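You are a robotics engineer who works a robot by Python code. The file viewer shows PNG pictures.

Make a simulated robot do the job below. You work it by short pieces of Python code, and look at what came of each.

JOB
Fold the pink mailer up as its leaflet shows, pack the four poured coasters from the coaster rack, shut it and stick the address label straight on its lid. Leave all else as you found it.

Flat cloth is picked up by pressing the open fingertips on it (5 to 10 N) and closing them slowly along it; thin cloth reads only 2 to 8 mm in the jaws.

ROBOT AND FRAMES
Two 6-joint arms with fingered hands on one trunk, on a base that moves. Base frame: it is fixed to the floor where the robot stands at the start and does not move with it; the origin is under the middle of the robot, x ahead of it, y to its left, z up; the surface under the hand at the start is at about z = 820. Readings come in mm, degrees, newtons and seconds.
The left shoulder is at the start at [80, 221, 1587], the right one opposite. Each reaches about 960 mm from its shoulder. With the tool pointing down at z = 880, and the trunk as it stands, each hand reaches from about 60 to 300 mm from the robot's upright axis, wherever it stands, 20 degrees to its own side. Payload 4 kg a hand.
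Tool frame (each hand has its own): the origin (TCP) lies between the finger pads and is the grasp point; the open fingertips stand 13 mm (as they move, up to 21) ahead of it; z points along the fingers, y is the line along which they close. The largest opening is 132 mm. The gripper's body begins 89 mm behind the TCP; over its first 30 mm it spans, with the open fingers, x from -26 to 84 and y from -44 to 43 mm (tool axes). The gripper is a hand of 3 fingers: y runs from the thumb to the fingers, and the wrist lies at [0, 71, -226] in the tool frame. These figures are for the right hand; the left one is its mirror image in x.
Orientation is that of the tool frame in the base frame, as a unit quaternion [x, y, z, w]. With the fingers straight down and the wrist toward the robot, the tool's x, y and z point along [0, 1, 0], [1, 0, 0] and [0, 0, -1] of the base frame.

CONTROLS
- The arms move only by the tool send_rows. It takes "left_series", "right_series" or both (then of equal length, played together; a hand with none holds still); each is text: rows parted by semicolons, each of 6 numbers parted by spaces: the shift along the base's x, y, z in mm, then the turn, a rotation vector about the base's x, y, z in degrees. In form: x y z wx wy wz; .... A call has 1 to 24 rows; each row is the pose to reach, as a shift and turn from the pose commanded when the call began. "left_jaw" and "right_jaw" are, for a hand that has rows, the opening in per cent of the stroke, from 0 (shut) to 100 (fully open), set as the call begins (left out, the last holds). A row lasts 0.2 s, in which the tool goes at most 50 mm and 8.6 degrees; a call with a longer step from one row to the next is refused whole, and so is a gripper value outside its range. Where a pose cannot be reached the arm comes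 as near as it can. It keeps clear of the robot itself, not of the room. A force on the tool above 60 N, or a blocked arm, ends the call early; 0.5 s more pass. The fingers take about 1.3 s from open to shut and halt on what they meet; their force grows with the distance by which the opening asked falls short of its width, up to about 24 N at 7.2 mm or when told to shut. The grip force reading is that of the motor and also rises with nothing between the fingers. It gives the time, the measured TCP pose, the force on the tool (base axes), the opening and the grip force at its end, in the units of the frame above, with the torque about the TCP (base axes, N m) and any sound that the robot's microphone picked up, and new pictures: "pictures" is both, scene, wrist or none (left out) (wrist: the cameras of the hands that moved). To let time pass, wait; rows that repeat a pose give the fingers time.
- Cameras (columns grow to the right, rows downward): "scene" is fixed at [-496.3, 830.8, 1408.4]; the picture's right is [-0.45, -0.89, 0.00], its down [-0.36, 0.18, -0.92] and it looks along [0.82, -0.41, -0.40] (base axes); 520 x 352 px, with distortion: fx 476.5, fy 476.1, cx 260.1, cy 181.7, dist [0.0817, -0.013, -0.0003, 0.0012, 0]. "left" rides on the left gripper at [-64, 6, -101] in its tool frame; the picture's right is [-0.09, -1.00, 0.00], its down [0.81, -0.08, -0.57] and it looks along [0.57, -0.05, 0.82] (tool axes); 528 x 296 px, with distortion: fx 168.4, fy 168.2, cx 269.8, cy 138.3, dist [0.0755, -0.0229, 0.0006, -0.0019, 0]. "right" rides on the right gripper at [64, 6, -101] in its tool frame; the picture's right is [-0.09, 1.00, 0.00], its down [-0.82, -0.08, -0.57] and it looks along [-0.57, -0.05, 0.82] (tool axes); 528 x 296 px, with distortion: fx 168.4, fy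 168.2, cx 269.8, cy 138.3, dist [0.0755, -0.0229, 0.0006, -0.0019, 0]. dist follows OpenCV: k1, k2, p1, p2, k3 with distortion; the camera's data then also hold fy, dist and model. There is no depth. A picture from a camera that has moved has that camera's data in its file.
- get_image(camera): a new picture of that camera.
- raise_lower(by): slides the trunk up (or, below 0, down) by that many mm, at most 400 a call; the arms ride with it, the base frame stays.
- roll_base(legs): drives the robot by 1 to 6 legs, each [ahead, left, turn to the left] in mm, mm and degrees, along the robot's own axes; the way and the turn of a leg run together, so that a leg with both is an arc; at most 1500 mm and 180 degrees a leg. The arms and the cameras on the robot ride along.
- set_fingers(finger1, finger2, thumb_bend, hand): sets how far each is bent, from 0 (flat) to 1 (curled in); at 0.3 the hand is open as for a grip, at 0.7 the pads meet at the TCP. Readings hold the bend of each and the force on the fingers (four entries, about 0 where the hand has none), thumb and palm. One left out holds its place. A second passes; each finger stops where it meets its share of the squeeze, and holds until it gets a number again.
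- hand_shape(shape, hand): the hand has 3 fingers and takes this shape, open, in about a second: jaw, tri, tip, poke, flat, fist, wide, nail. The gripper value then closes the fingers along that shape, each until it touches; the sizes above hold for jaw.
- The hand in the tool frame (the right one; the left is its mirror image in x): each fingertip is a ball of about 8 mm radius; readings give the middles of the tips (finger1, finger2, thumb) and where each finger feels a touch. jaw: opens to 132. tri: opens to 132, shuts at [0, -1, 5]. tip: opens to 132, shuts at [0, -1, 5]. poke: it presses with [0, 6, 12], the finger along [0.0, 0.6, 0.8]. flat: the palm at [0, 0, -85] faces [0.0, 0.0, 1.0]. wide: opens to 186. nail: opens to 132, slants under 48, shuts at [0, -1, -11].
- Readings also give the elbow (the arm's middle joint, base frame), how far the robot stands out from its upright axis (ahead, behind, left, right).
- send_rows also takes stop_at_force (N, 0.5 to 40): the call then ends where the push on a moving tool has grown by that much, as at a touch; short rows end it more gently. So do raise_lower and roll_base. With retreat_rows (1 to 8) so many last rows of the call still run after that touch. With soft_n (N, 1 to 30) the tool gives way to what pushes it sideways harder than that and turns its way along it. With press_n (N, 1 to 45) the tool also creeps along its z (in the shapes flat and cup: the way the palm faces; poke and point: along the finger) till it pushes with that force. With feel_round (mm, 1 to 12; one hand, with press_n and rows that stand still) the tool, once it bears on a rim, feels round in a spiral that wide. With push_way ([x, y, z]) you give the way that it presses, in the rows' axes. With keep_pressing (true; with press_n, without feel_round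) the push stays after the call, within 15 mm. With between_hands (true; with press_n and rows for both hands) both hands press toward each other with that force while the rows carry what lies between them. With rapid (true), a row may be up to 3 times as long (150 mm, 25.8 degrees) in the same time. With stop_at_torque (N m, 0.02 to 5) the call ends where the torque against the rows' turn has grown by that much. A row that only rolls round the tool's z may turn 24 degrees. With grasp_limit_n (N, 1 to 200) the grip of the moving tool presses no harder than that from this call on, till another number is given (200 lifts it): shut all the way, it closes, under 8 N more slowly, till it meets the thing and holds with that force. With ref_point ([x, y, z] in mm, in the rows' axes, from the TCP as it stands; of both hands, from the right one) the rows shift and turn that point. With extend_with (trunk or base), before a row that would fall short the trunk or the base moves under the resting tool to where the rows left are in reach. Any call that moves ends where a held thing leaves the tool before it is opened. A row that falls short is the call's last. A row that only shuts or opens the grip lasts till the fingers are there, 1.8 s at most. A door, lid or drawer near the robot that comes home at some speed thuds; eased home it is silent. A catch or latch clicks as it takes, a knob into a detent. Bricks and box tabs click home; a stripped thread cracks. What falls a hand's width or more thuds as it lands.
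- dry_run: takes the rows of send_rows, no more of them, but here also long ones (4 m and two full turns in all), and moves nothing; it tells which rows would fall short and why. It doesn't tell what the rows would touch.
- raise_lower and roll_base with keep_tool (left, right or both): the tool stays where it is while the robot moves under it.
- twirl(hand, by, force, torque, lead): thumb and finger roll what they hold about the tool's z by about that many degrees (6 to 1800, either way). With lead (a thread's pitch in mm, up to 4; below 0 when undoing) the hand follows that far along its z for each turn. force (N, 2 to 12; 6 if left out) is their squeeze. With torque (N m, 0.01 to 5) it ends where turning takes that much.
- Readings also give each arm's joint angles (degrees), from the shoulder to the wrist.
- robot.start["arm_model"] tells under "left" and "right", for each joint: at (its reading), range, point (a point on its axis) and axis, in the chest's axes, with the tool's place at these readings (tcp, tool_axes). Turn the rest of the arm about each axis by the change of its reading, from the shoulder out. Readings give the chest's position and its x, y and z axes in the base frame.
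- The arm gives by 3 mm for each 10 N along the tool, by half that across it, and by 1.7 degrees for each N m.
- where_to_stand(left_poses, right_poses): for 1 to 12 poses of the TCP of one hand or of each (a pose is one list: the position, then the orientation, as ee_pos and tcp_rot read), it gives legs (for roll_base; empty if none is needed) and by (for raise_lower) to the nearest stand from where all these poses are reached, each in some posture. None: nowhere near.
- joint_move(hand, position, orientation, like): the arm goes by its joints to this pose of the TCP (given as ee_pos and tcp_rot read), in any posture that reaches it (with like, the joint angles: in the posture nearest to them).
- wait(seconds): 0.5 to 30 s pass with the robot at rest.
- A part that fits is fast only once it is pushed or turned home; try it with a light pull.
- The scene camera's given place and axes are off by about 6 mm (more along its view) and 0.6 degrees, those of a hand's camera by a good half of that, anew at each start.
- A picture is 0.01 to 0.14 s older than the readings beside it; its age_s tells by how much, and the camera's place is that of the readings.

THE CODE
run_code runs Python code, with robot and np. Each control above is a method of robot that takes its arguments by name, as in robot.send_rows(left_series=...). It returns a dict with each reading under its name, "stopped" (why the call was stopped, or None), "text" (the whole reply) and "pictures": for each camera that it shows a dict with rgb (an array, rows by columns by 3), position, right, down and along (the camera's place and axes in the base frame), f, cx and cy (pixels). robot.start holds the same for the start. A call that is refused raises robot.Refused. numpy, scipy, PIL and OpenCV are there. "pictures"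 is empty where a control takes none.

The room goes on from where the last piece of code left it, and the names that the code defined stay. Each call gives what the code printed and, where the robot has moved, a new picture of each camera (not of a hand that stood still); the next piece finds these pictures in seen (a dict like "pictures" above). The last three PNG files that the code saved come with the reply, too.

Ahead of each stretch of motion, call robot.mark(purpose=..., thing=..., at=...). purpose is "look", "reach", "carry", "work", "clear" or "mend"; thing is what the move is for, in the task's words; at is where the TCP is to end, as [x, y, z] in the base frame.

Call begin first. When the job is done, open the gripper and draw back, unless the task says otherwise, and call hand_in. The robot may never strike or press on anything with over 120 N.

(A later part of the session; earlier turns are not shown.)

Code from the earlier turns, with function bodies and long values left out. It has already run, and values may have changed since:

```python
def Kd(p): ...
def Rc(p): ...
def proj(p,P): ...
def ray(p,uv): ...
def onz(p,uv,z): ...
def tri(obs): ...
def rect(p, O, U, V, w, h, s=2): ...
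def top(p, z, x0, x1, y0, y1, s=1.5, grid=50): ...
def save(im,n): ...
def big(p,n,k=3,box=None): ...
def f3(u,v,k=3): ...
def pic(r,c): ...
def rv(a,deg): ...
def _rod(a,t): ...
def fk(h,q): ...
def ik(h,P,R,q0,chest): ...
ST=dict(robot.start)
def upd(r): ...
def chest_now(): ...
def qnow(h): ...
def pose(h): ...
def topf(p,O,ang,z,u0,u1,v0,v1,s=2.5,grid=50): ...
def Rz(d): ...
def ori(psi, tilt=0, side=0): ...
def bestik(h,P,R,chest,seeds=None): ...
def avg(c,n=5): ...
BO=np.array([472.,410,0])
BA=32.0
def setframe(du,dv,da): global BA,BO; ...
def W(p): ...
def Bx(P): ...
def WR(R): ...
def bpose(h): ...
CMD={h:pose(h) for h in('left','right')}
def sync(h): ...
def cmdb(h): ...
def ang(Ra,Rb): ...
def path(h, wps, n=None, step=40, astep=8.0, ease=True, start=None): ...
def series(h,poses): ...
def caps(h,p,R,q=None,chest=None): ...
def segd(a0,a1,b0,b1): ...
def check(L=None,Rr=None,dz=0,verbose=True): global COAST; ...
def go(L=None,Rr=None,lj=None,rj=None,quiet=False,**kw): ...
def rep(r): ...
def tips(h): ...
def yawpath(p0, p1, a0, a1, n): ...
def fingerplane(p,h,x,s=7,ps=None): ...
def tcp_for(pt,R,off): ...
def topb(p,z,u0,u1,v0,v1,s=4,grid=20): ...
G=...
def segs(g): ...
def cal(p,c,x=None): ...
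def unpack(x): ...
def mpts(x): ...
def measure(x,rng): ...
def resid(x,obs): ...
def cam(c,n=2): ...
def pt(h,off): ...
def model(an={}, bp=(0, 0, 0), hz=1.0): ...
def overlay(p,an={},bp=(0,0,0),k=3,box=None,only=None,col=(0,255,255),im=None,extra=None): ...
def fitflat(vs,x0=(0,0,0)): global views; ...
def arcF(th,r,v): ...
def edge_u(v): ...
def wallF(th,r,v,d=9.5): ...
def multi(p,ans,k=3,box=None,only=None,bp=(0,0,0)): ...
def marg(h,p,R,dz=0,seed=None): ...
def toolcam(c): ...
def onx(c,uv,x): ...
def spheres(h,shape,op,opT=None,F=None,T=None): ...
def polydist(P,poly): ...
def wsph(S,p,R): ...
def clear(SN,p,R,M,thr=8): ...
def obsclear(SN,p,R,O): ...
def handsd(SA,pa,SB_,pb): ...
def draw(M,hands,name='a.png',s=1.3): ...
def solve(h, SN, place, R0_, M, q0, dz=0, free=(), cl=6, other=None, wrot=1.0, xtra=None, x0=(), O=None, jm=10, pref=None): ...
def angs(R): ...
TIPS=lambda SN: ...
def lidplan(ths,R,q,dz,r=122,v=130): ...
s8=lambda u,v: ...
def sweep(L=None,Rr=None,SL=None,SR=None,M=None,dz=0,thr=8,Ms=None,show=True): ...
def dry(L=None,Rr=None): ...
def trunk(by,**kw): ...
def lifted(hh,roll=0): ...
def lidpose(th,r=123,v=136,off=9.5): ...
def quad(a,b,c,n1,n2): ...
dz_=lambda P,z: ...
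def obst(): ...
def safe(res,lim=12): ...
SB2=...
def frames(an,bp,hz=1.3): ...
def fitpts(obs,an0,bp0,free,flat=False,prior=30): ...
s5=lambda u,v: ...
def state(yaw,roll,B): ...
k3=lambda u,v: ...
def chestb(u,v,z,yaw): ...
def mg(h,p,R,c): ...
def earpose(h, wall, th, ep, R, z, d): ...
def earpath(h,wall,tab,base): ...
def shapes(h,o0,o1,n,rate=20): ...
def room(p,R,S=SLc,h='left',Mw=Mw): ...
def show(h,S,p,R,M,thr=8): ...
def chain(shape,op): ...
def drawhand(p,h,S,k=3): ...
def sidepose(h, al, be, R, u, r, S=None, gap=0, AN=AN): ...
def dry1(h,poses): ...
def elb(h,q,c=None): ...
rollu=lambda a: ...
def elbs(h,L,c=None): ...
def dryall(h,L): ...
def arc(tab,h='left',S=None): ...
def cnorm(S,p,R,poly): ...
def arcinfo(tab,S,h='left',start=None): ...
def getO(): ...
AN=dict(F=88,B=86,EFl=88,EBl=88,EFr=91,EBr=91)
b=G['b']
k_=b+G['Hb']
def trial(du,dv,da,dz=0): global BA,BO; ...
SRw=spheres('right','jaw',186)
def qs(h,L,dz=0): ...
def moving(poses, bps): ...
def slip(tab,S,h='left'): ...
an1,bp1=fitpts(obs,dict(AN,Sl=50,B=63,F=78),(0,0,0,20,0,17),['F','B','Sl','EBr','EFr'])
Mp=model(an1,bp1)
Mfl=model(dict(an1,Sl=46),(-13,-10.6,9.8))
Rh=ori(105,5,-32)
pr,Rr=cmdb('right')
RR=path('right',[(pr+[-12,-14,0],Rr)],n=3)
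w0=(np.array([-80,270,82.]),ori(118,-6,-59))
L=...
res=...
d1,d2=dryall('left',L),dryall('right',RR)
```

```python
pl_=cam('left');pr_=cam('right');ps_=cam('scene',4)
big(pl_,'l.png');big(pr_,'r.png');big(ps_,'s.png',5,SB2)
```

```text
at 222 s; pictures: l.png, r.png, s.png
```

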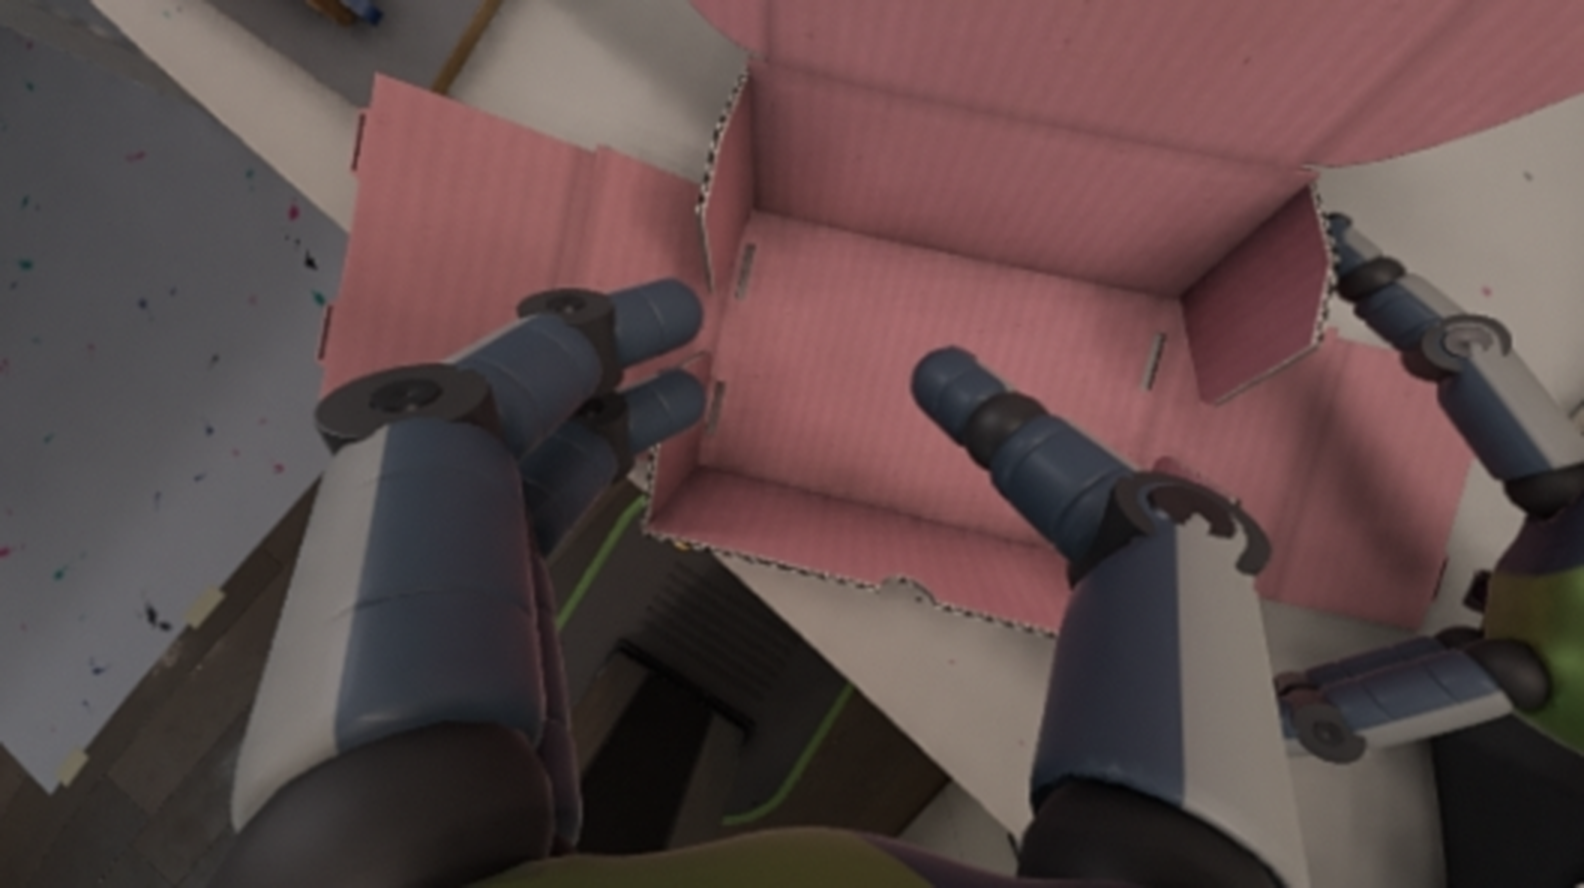

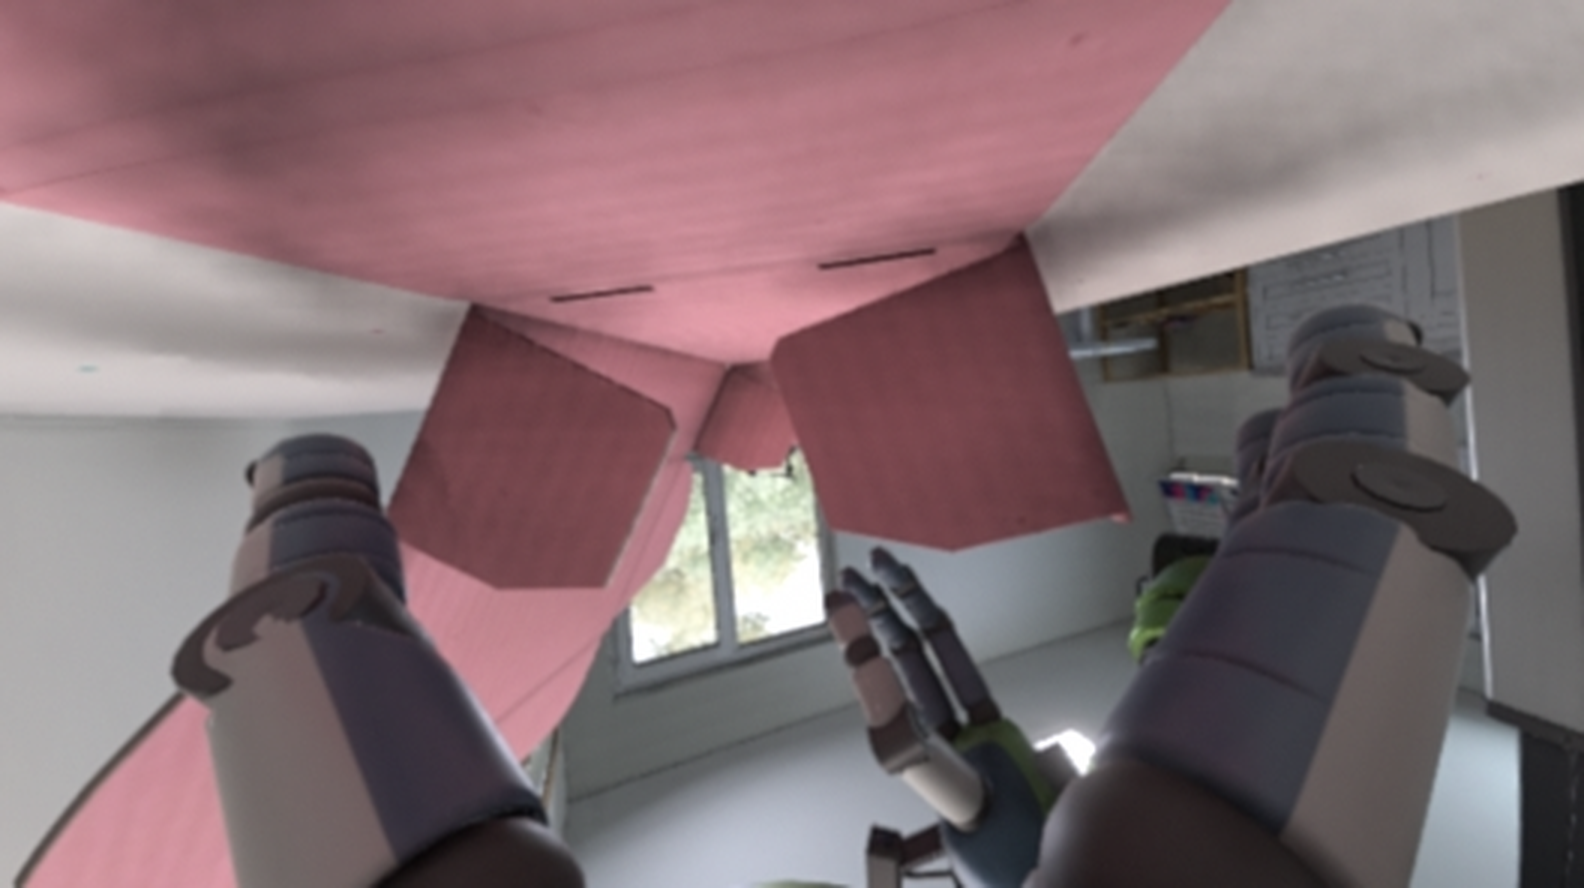

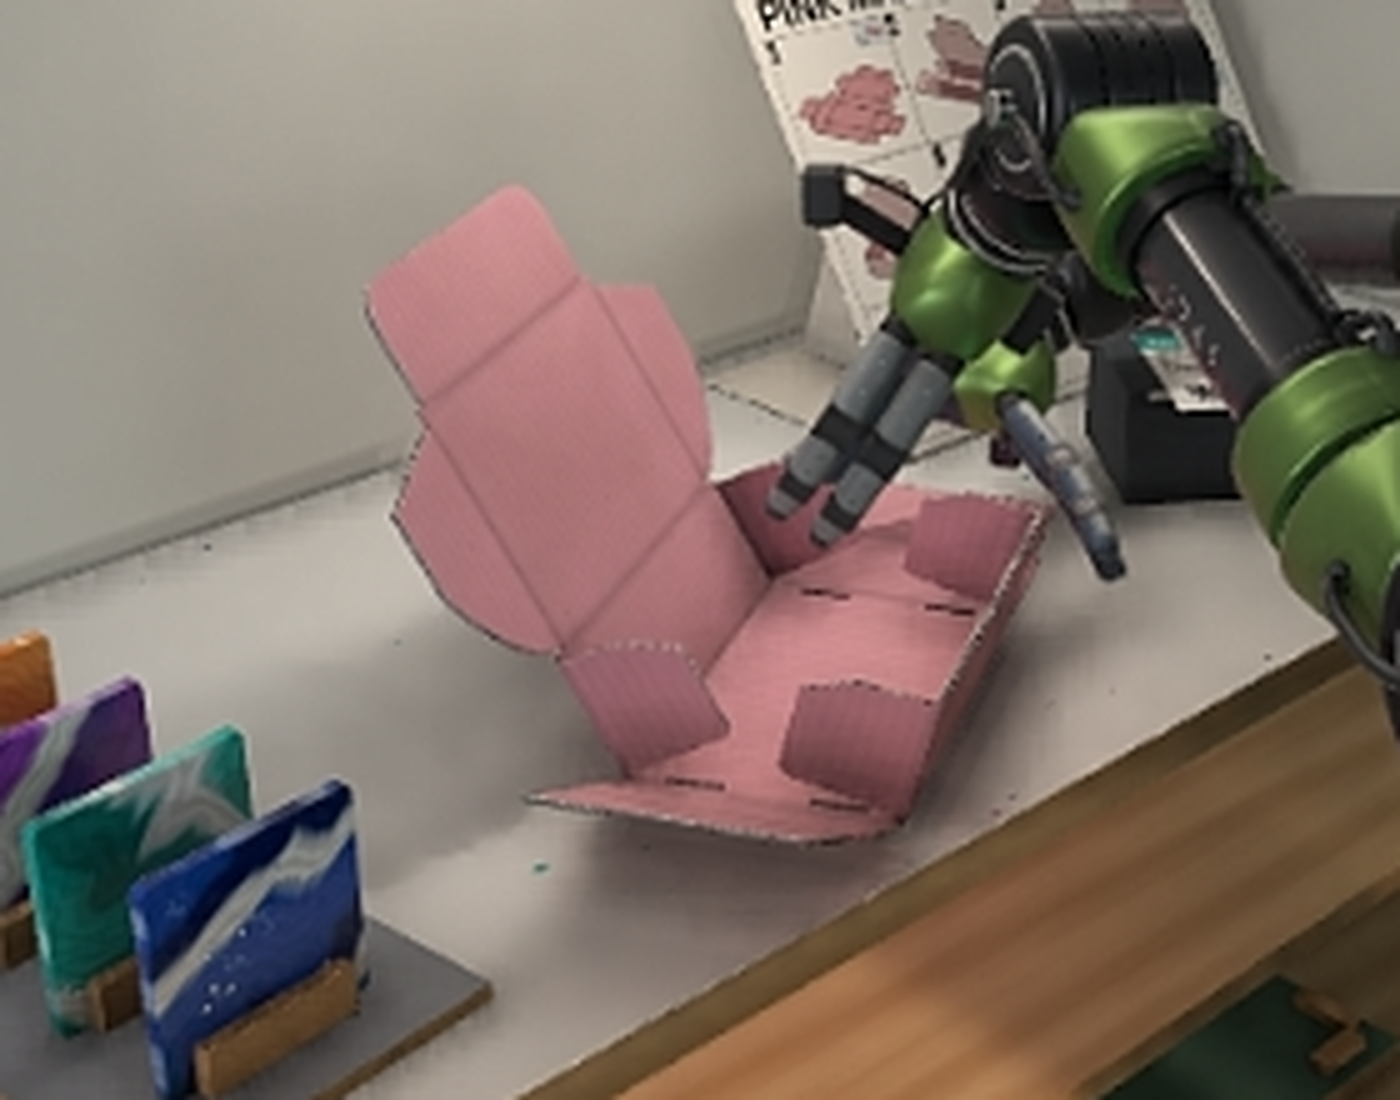

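```python
obs=[(pr_,k3(470,302),'base',b,-107),(pr_,k3(552,299),'base',46,-102),(pr_,k3(652,289),'base',23,-102),(pr_,k3(819,266),'base',-23,-102),(pr_,k3(934,252),'base',-46,-102),(pr_,k3(727,365),'base',b,106),(pr_,k3(1025,231),'base',-b,-107),
(pr_,k3(672,416),'EBr',b+3,-G['eo']),(pr_,k3(606,587),'EBr',b+49,-G['eo']),(pr_,k3(496,587),'EBr',130.3,-143),
(pr_,k3(772,350),'EFr',-b-3,-G['eo']),(pr_,k3(833,528),'EFr',-b-49,-G['eo']),(pr_,k3(953,550),'EFr',-130.3,-143),(pr_,k3(1128,515),'EFr',-133.5,-G['e']),
(ps_,s5(424,407),'L',G['lid'],G['w']),(ps_,s5(583,280),'L',G['lid'],-G['w']),(ps_,s5(710,484),'L',k_,-G['w']),(ps_,s5(563,650),'L',k_,G['w']),(ps_,s5(525,798),'Il',61,G['so']),(ps_,s5(655,286),'Wr',237,-G['wo']),(ps_,s5(392,514),'Wl',237,G['wo']),(ps_,s5(773,578),'base',b,-106),(ps_,s5(905,825),'base',-b,108),
(pl_,k3(376,73),'Il',61,G['so']),(pl_,k3(598,146),'Sl',67.5,176.3),(pl_,k3(752,210),'base',b-1,104),(pl_,k3(1180,298),'base',b-1,-104),(pl_,k3(698,468),'base',-b+1,104),(pl_,k3(751,245),'base',46,102),(pl_,k3(740,297),'base',23,102),(pl_,k3(1163,334),'base',46,-102),(pl_,k3(1148,389),'base',23,-102),(pl_,k3(647,530),'F',-134.8,G['e']),(pl_,k3(1421,627),'Ir',-61,-G['so'])]
an1,bp1=fitpts(obs,dict(AN,Sl=30,B=63,F=76),(-10,-10,8),['F','B','Sl','EBr','EFr','L'],flat=True)
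setframe(*bp1); O=getO(); print(BO,BA); M=model(an1); ch=chest_now()
for h in CMD: print(h,np.round(bpose(h)[0],1),angs(bpose(h)[1]),np.round(tips(h),1).tolist())
print(ST['left_fingertips'])
SL50=spheres('left','jaw',50)
for ps in(-178,-182,-186): print(ps,marg('right',np.array([2,-95,36.]),ori(ps,1,-56),0,seed=qnow('right')),{o:round(d.min()) for o,d in obsclear(SRw,np.array([2,-95,36.]),ori(ps,1,-56),O).items() if d.min()<60})
for R in(ori(100,5,-32),ori(105,5,-32),ori(100,4,-25)):
    p=np.array([-8,42,15.]); print(np.round(p+np.array(ST['left_fingertips'])@R.T,1).tolist()); show('left',SL50,p,R,model(dict(an1,F=93,B=92)),14); print(handsd(SL50,(p,R),SRw,(np.array([2,-95,36.]),ori(-180,1,-56))))
print([round(edge_u(v)) for v in(0,108,200,300)])
save(overlay(pl_,an1,(0,0,0),k=3),'l.png')
```

```text
bp [-10.7 -18.2   6.7] {'F': 75.5, 'B': 60.9, 'EFl': 88, 'EBl': 88, 'EFr': 93.8, 'EBr': 85.6, 'Sl': 27.9, 'L': -0.6} err [1.7 2.  2.8 1.9 4.  0.5 1.2 1.7 1.6 4.8 0.3 0.8 2.6 3.3 1.2 1.  0.6 0.7
 0.7 0.8 0.2 0.9 0.8 0.2 0.7 1.2 1.3 1.1 2.1 0.5 2.3 0.5 2.5 1.6]
[444.99345407 387.51196974   0.        ] 47.269108203212014
left [-12.1  53.  141.4] [98, 5, -32] [[-4.0, 87.3, 145.8], [-24.5, 85.3, 134.2], [-4.7, 20.2, 135.0]]
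right [ -15.6 -105.6   34.4] [174, 1, -56] [[-118.4, -112.2, 33.5], [-116.2, -98.6, 53.2], [86.0, -127.9, 40.2]]
[[-11.7, 33.1, 5.7], [11.9, 33.0, 4.6], [-0.3, -33.9, 4.2]]
-178 (20, [6, 17, 59, 67, -68, 152]) {'disp': 39}
-182 (17, [7, 14, 62, 67, -65, 154]) {'disp': 36}
-186 (15, [7, 12, 66, 67, -62, 157]) {'disp': 35}
[[-1.0, 76.6, 19.2], [-21.4, 73.9, 7.7], [0.3, 9.5, 8.7]]
[-8. 42. 15.] [100, 5, -32] {'f23-base': 2.6, 'f22-base': 13.4, 'thtip-base': -1.7, 'f2tip-base': -3.1, 'th2-base': 10.1, 'f1tip-base': 9.6, 'th3-base': 2.4, 'f22-F': 6.9, 'th1-F': 10.9, 'f21-F': -9.5, 'palm-F': 7.8, 'f22-EFl': 13.0, 'f12-EFl': 11.2, 'f21-EFl': 10.3, 'f11-EFl': 8.6, 'f23-table': 5.0, 'thtip-table': 0.7, 'f2tip-table': -0.7, 'th2-table': 12.5, 'f1tip-table': 12.0, 'th3-table': 4.8} {} (29, [-33, -8, 97, -7, -44, 142])
(85.3, 'palm', 'f2tip')
[[-4.0, 77.1, 19.2], [-24.1, 72.6, 7.7], [3.1, 10.3, 8.7]]
[-8. 42. 15.] [105, 5, -32] {'f23-base': 2.6, 'f22-base': 13.4, 'thtip-base': -1.7, 'f2tip-base': -3.1, 'th2-base': 10.1, 'f1tip-base': 9.6, 'th3-base': 2.4, 'th1-F': 13.7, 'f22-F': 3.6, 'f21-F': -10.3, 'palm-F': 9.3, 'f11-F': 11.8, 'f12-EFl': 12.8, 'f21-EFl': 14.0, 'f11-EFl': 10.5, 'f23-table': 5.0, 'thtip-table': 0.7, 'f2tip-table': -0.7, 'th2-table': 12.5, 'f1tip-table': 12.0, 'th3-table': 4.8} {} (20, [-34, -6, 95, -13, -45, 151])
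(82.9, 'palm', 'f2tip')
[[-0.9, 76.8, 17.1], [-22.5, 73.5, 8.1], [-0.2, 9.3, 9.0]]
[-8. 42. 15.] [100, 4, -25] {'f23-base': 3.4, 'thtip-base': -1.3, 'f13-base': 13.5, 'f2tip-base': -2.7, 'th2-base': 11.5, 'f1tip-base': 7.4, 'th3-base': 3.1, 'f22-F': 10.1, 'f21-F': -1.4, 'f22-EFl': 12.2, 'f12-EFl': 9.9, 'f21-EFl': 9.3, 'f11-EFl': 7.1, 'f23-table': 5.8, 'thtip-table': 1.1, 'f2tip-table': -0.3, 'th2-table': 13.9, 'f1tip-table': 9.8, 'th3-table': 5.5} {} (34, [-29, -6, 97, 3, -49, 137])
(94.9, 'palm', 'f2tip')
[-161, -101, -51, 4]
at 222 s; pictures: l.png
```

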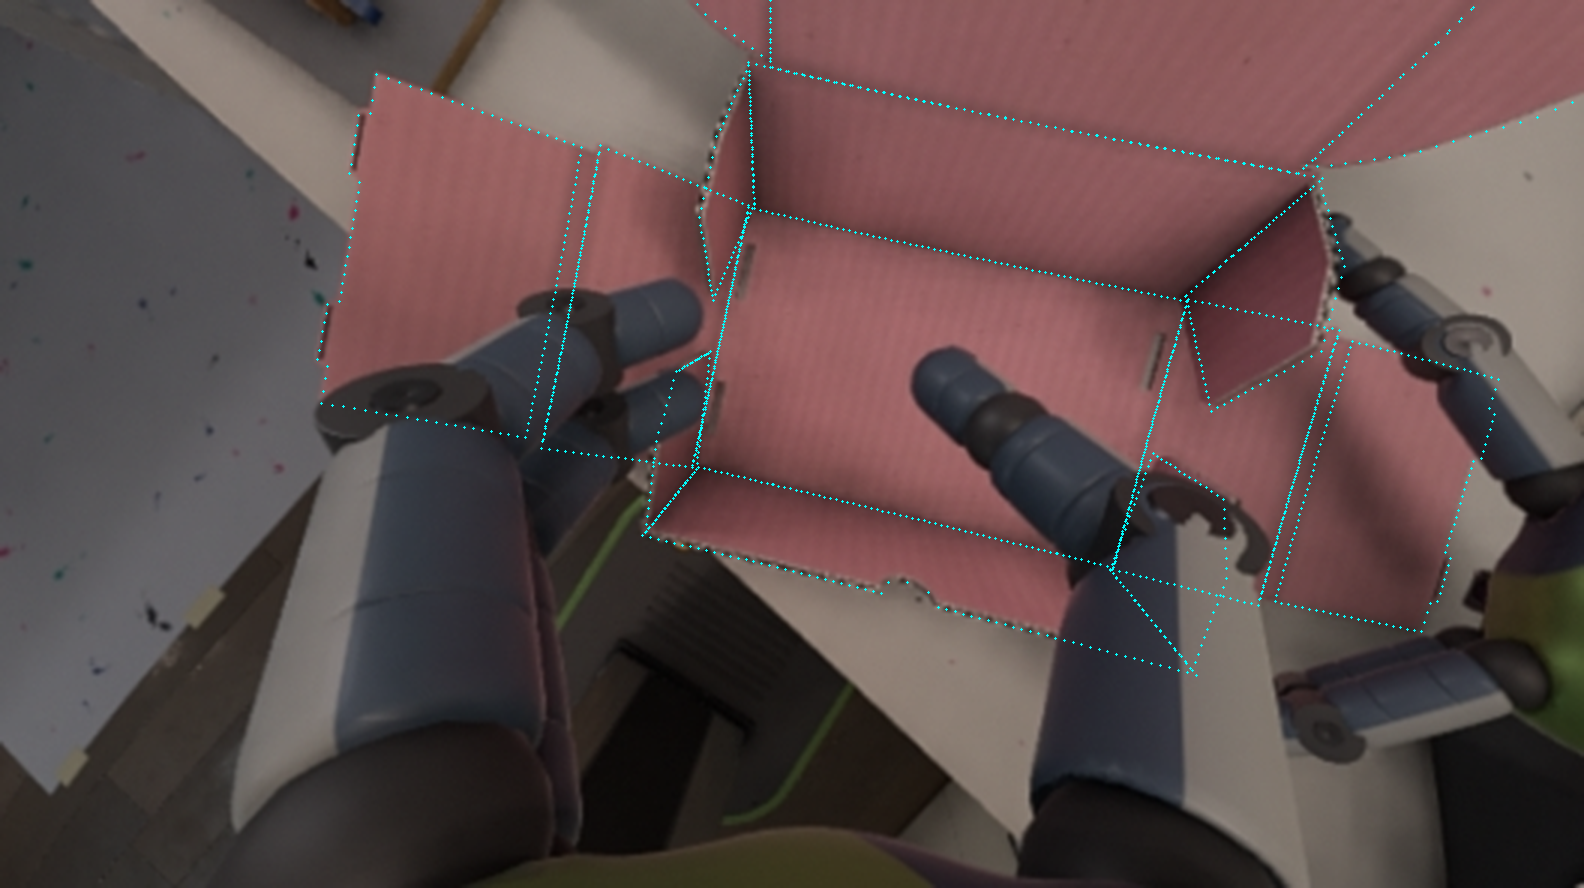

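```python
Rp=ori(98,4,-28); ft=np.array(ST['left_fingertips']); zt=(ft@Rp.T)[:,2]; print(zt)
pp=np.array([12,35,7.2-min(zt)]); show('left',SL50,pp,Rp,model(dict(an1,F=93,B=93)),10)
L=path('left',[(np.array([8,38,60.]),Rp),(pp+[0,0,12],Rp)],n=5); L+=path('left',[(pp,Rp)],n=3,start=L[-1])
Rg=ori(-179,1,-56)
RR=path('right',[(np.array([2,-108,36.]),Rg)],n=7); RR+=[RR[-1]]+path('right',[(np.array([1,-94,37.]),Rg)],n=3,start=RR[-1])
res=sweep(L,RR,SL50,SRw,M,thr=4); d1,d2=dryall('left',L),dryall('right',RR); print(d1,d2)
if 'every row' in d1 and 'every row' in d2 and safe(res):
    robot.mark(purpose='reach',thing='pink mailer front and back walls',at=W(RR[-1][0]).tolist())
    r=go(L,RR); print(np.round(tips('left'),1),np.round(tips('right'),1))
    pl_=cam('left');pr_=cam('right'); save(overlay(pl_,an1,(0,0,0),k=3),'l.png'); save(overlay(pr_,an1,(0,0,0),k=3,only=['base','EBr','EFr']),'r.png')
```

```text
[ 2.76783471 -7.32280419 -5.92359254]
[12. 35. 15.] [98, 4, -28] {'f23-base': 2.3, 'thtip-base': -1.7, 'f2tip-base': -3.6, 'f1tip-base': 7.6, 'th3-base': 2.6, 'f23-table': 4.7, 'f2tip-table': -1.2, 'thtip-table': 0.7, 'th3-table': 5.0} {} (38, [-28, -5, 95, 3, -46, 133])
11 rows {'l thtip-base': (-1.7, 7), 'l f2tip-base': (-3.6, 7), 'l f2tip-table': (-1.2, 7), 'l f23-base': (2.3, 7), 'l th3-base': (2.6, 7), 'l thtip-table': (0.7, 7), 'r th3-B': (-3.4, 10), 'r th3-EBr': (-3.4, 10), 'r f23-F': (-3.0, 10), 'r f22-F': (-2.4, 10), 'r thtip-B': (1.5, 10), 'r f23-EFr': (-3.0, 10), 'r f22-EFr': (-2.4, 10), 'r thtip-EBr': (1.6, 10), 'r th2-B': (0.4, 10), 'r th2-EBr': (-0.6, 10)}
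  end q {'left': [-28, -5, 95, 3, -46, 133], 'right': [6, 16, 60, 67, -68, 153]}
every row is in reach every row is in reach
t 225.1 stopped: None chest z 1451.3
  left box [11.9 33.2 19.6] err [-0.1 -1.8  5.1] 0.4 F [ 0.1  3.4 13.8] open 48.6 ff [0.0, 8.8, 0.0, 0.1, 5.3, 0.1]
  right box [  1.3 -94.   37.8] err [0.3 0.  0.8] 0.6 F [-0.3 -1.1 -0.6] open 185.4 ff [0.1, 0.0, 0.1, 0.0, 1.7, 0.0]
     left_touch: [-, [15.9, 33.7, 15.5], [5.3, -35.3, 14.4]]
     right_touch: [-, -, [-5.4, -93.9, -17.6]]
     left joints allow a turn about the tool's z of: [120.0, -20.0]
     right joints allow a turn about the tool's z of: [10.0, -50.0]
     stops so far: 1, the hardest at 64 N
[[20.4 67.6 22.5]
 [-0.5 66.4 12.1]
 [18.6  1.6 13.6]] [[-100.2 -111.6   37.1]
 [ -99.5  -97.7   56.7]
 [ 105.8 -105.6   43.9]]
at 225 s; pictures: scene, right, left, l.png, r.png
```

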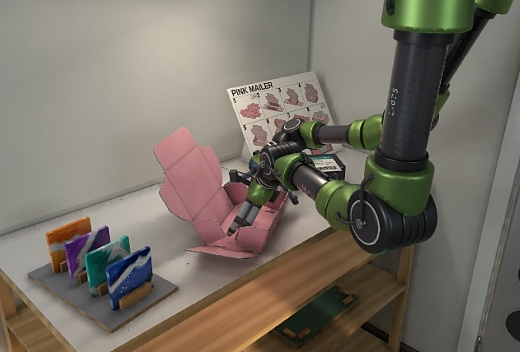

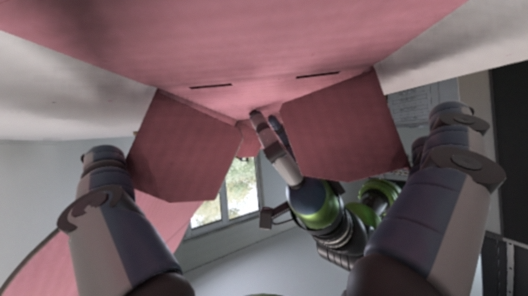

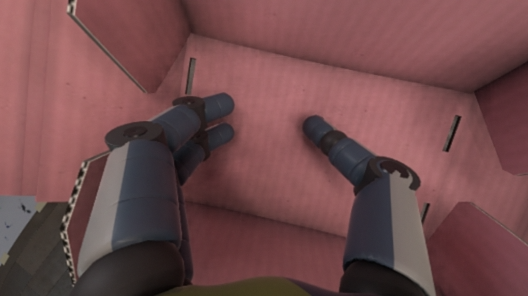

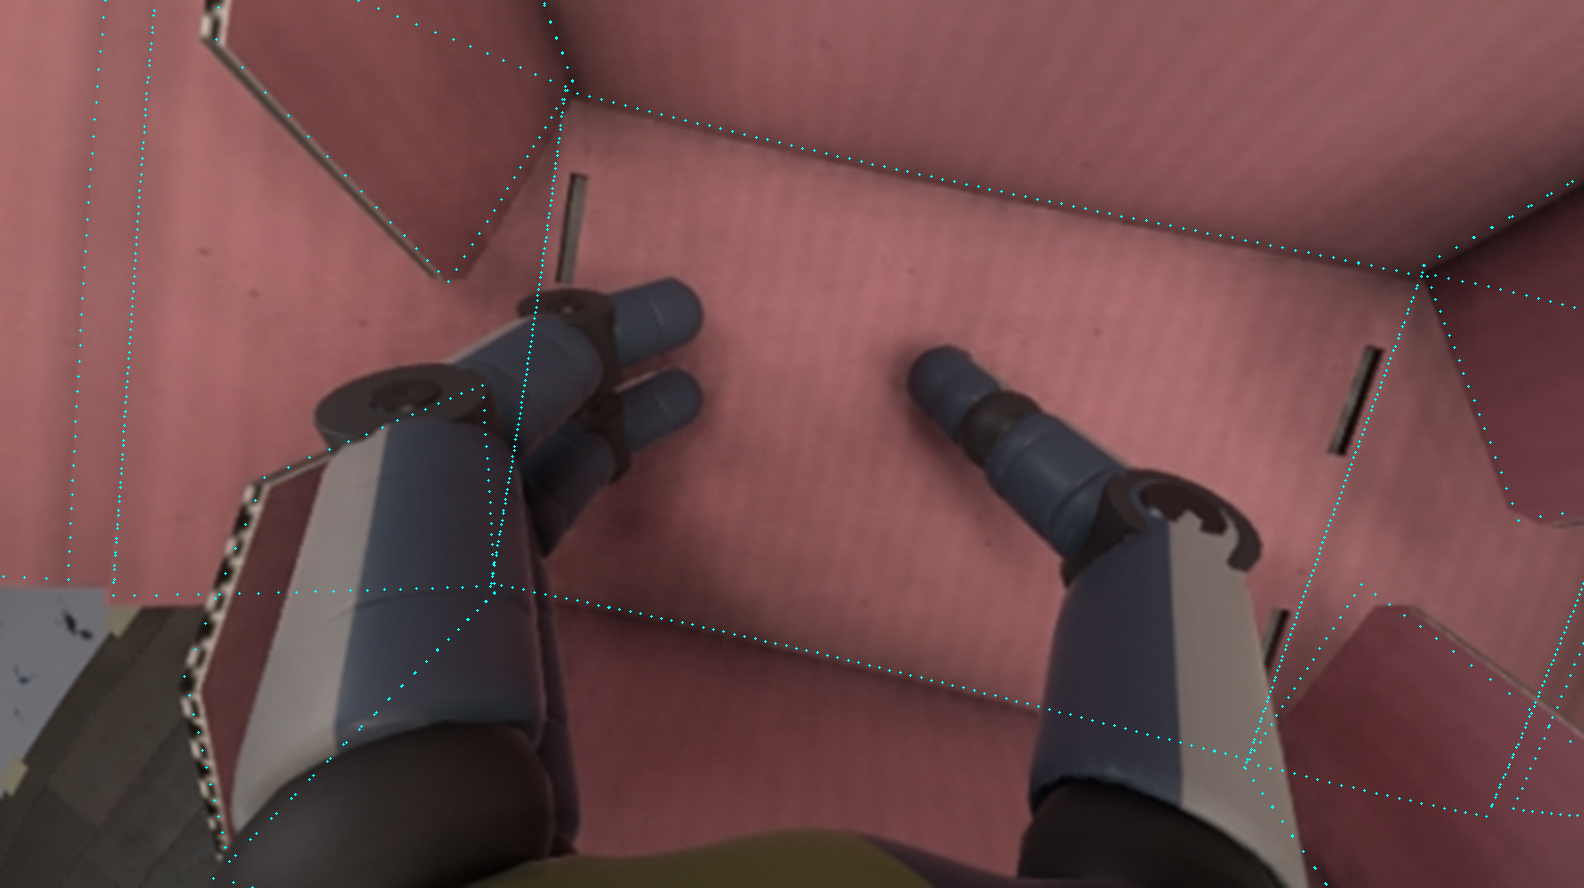

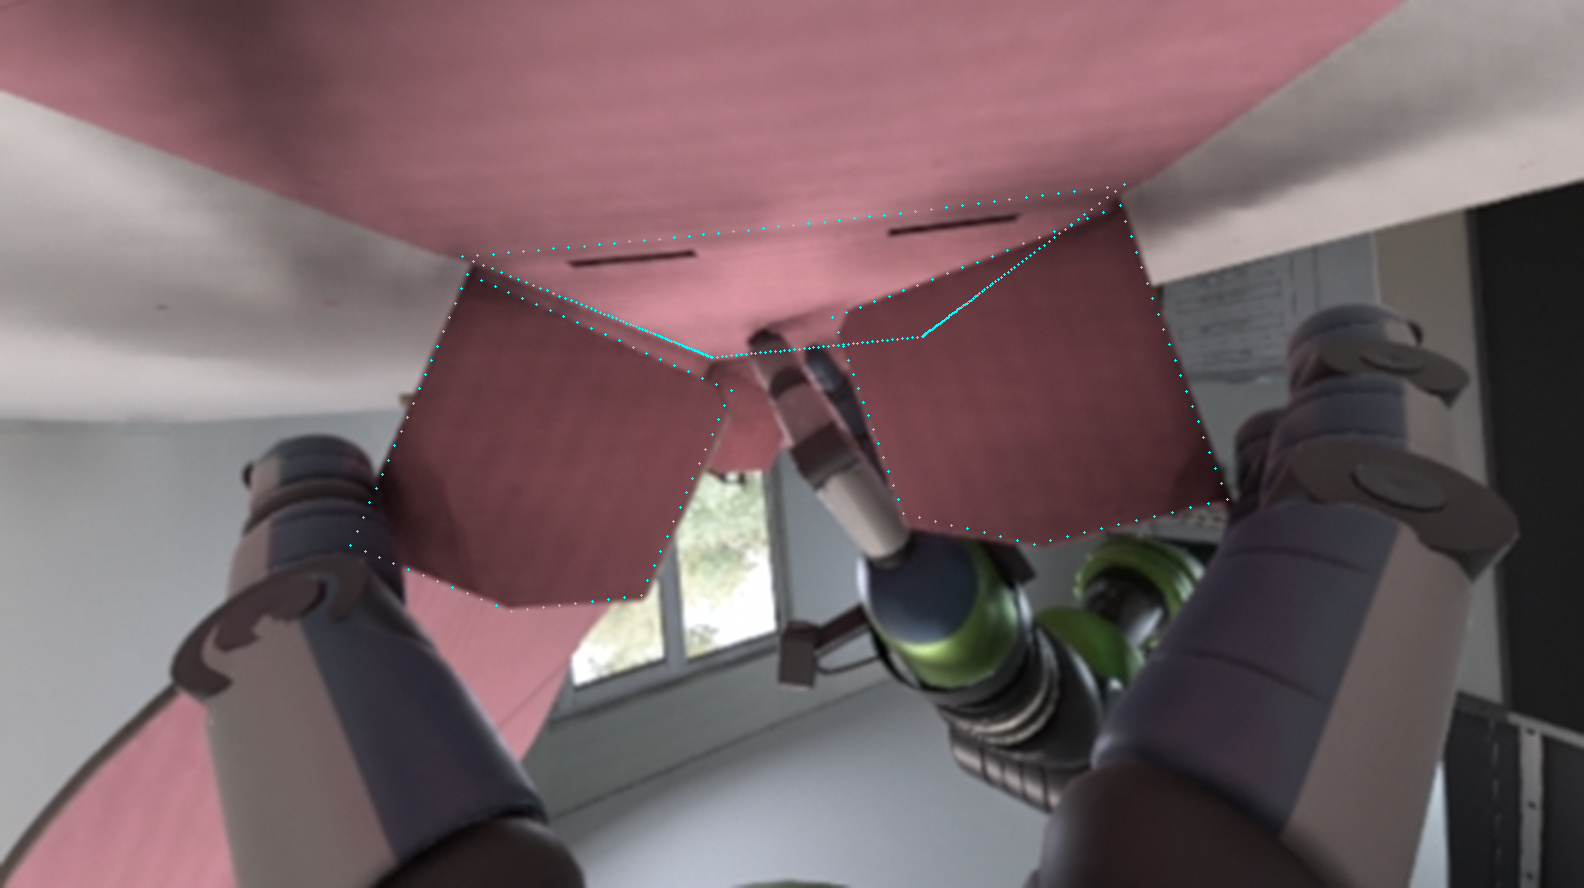

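```python
robot.mark(purpose='work',thing='pink mailer front and back walls',at=CMD['right'][0].tolist())
r=go(Rr=[cmdb('right')],rj=70,grasp_limit_n=24); print(np.round(tips('right'),1),ST['right_bend'],ST['right_grip_force'])
p,R=bpose('right'); print('touch',[np.round(p+R@np.array(t),1).tolist() for t in ST['right_touch'] if t])
```

```text
t 226.2 stopped: None chest z 1451.2
  left box [12.  33.7 19.3] err [ 0.  -1.3  4.8] 0.5 F [ 1.3  3.8 13.6] open 51.0 ff [0.0, 8.1, 0.0, 0.1, 5.0, 0.0]
  right box [  0.9 -94.3  38.3] err [-0.1 -0.3  1.3] 0.6 F [-0.4 -2.8  0.5] open 173.5 ff [1.0, 0.0, 0.0, 0.0, 2.4, 0.1]
     left_mean force: [-2.42, 2.59, 13.03]
     left_touch: [-, [15.6, 33.8, 14.0], [5.5, -38.1, 14.1]]
     right_mean force: [1.47, -1.87, -0.14]
     right_touch: [[8.6, 72.5, -4.3], -, [-5.1, -92.0, -16.8]]
     right joints allow a turn about the tool's z of: [10.0, -50.0]
     stops so far: 1, the hardest at 64 N
[[ -80.6 -100.4   29.8]
 [ -95.6  -95.6   55.4]
 [ 102.8 -104.7   43.8]] [0.24, 0.08, 0.22] 24.3
touch [[-71.6, -103.3, 35.2], [93.3, -104.6, 49.9]]
at 226 s; pictures: scene, right
```

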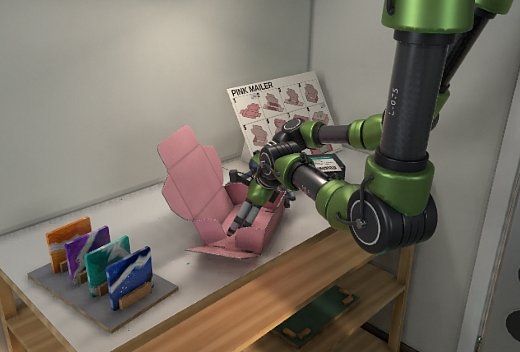

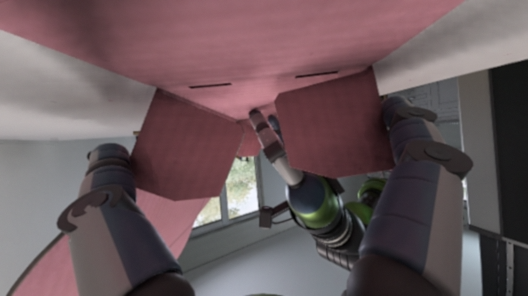

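```python
r=go(Rr=[cmdb('right')],rj=0,grasp_limit_n=24); print(np.round(tips('right'),1),ST['right_bend'],ST['right_grip_force'])
p,R=bpose('right'); print('touch',[np.round(p+R@np.array(t),1).tolist() for t in ST['right_touch'] if t])
```

```text
t 227.6 stopped: None chest z 1451.1
  left box [12.4 33.3 19.6] err [ 0.4 -1.7  5.1] 0.4 F [ 1.6  4.  12.8] open 50.1 ff [0.0, 6.5, 0.0, 0.0, 6.3, 0.0]
  right box [ -1.6 -94.4  39.5] err [-2.6 -0.4  2.5] 0.7 F [-5.1 -4.9  3.5] open 130.5 ff [19.8, 11.5, 0.0, 0.0, 24.2, 0.1]
     left_mean force: [-1.7, 3.9, 12.87]
     left_touch: [-, [16.7, 33.6, 14.0], [4.8, -37.9, 14.2]]
     right_mean force: [0.59, -8.1, 4.07]
     right_touch: [[11.7, 63.6, 3.9], [-12.1, 62.4, -16.5], [-1.5, -71.5, -10.7]]
     right joints allow a turn about the tool's z of: [10.0, -50.0]
     stops so far: 1, the hardest at 64 N
[[-69.3 -98.7  28.8]
 [-70.3 -83.3  47.1]
 [ 80.  -93.3  37.8]] [0.34, 0.34, 0.31] 23.7
touch [[-65.4, -98.2, 28.9], [-63.5, -102.1, 59.9], [70.1, -101.7, 45.2]]
at 228 s; pictures: scene, right
```

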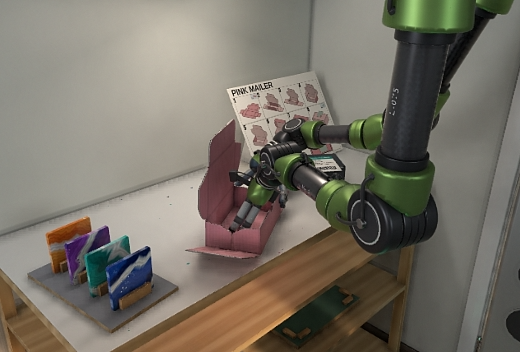

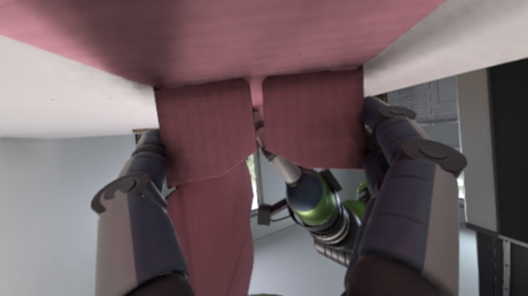

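```python
pl_=cam('left');pr_=cam('right');ps_=cam('scene',4)
big(pl_,'l.png');big(pr_,'r.png');big(ps_,'s.png',5,SB2)
```

```text
at 228 s; pictures: l.png, r.png, s.png
```

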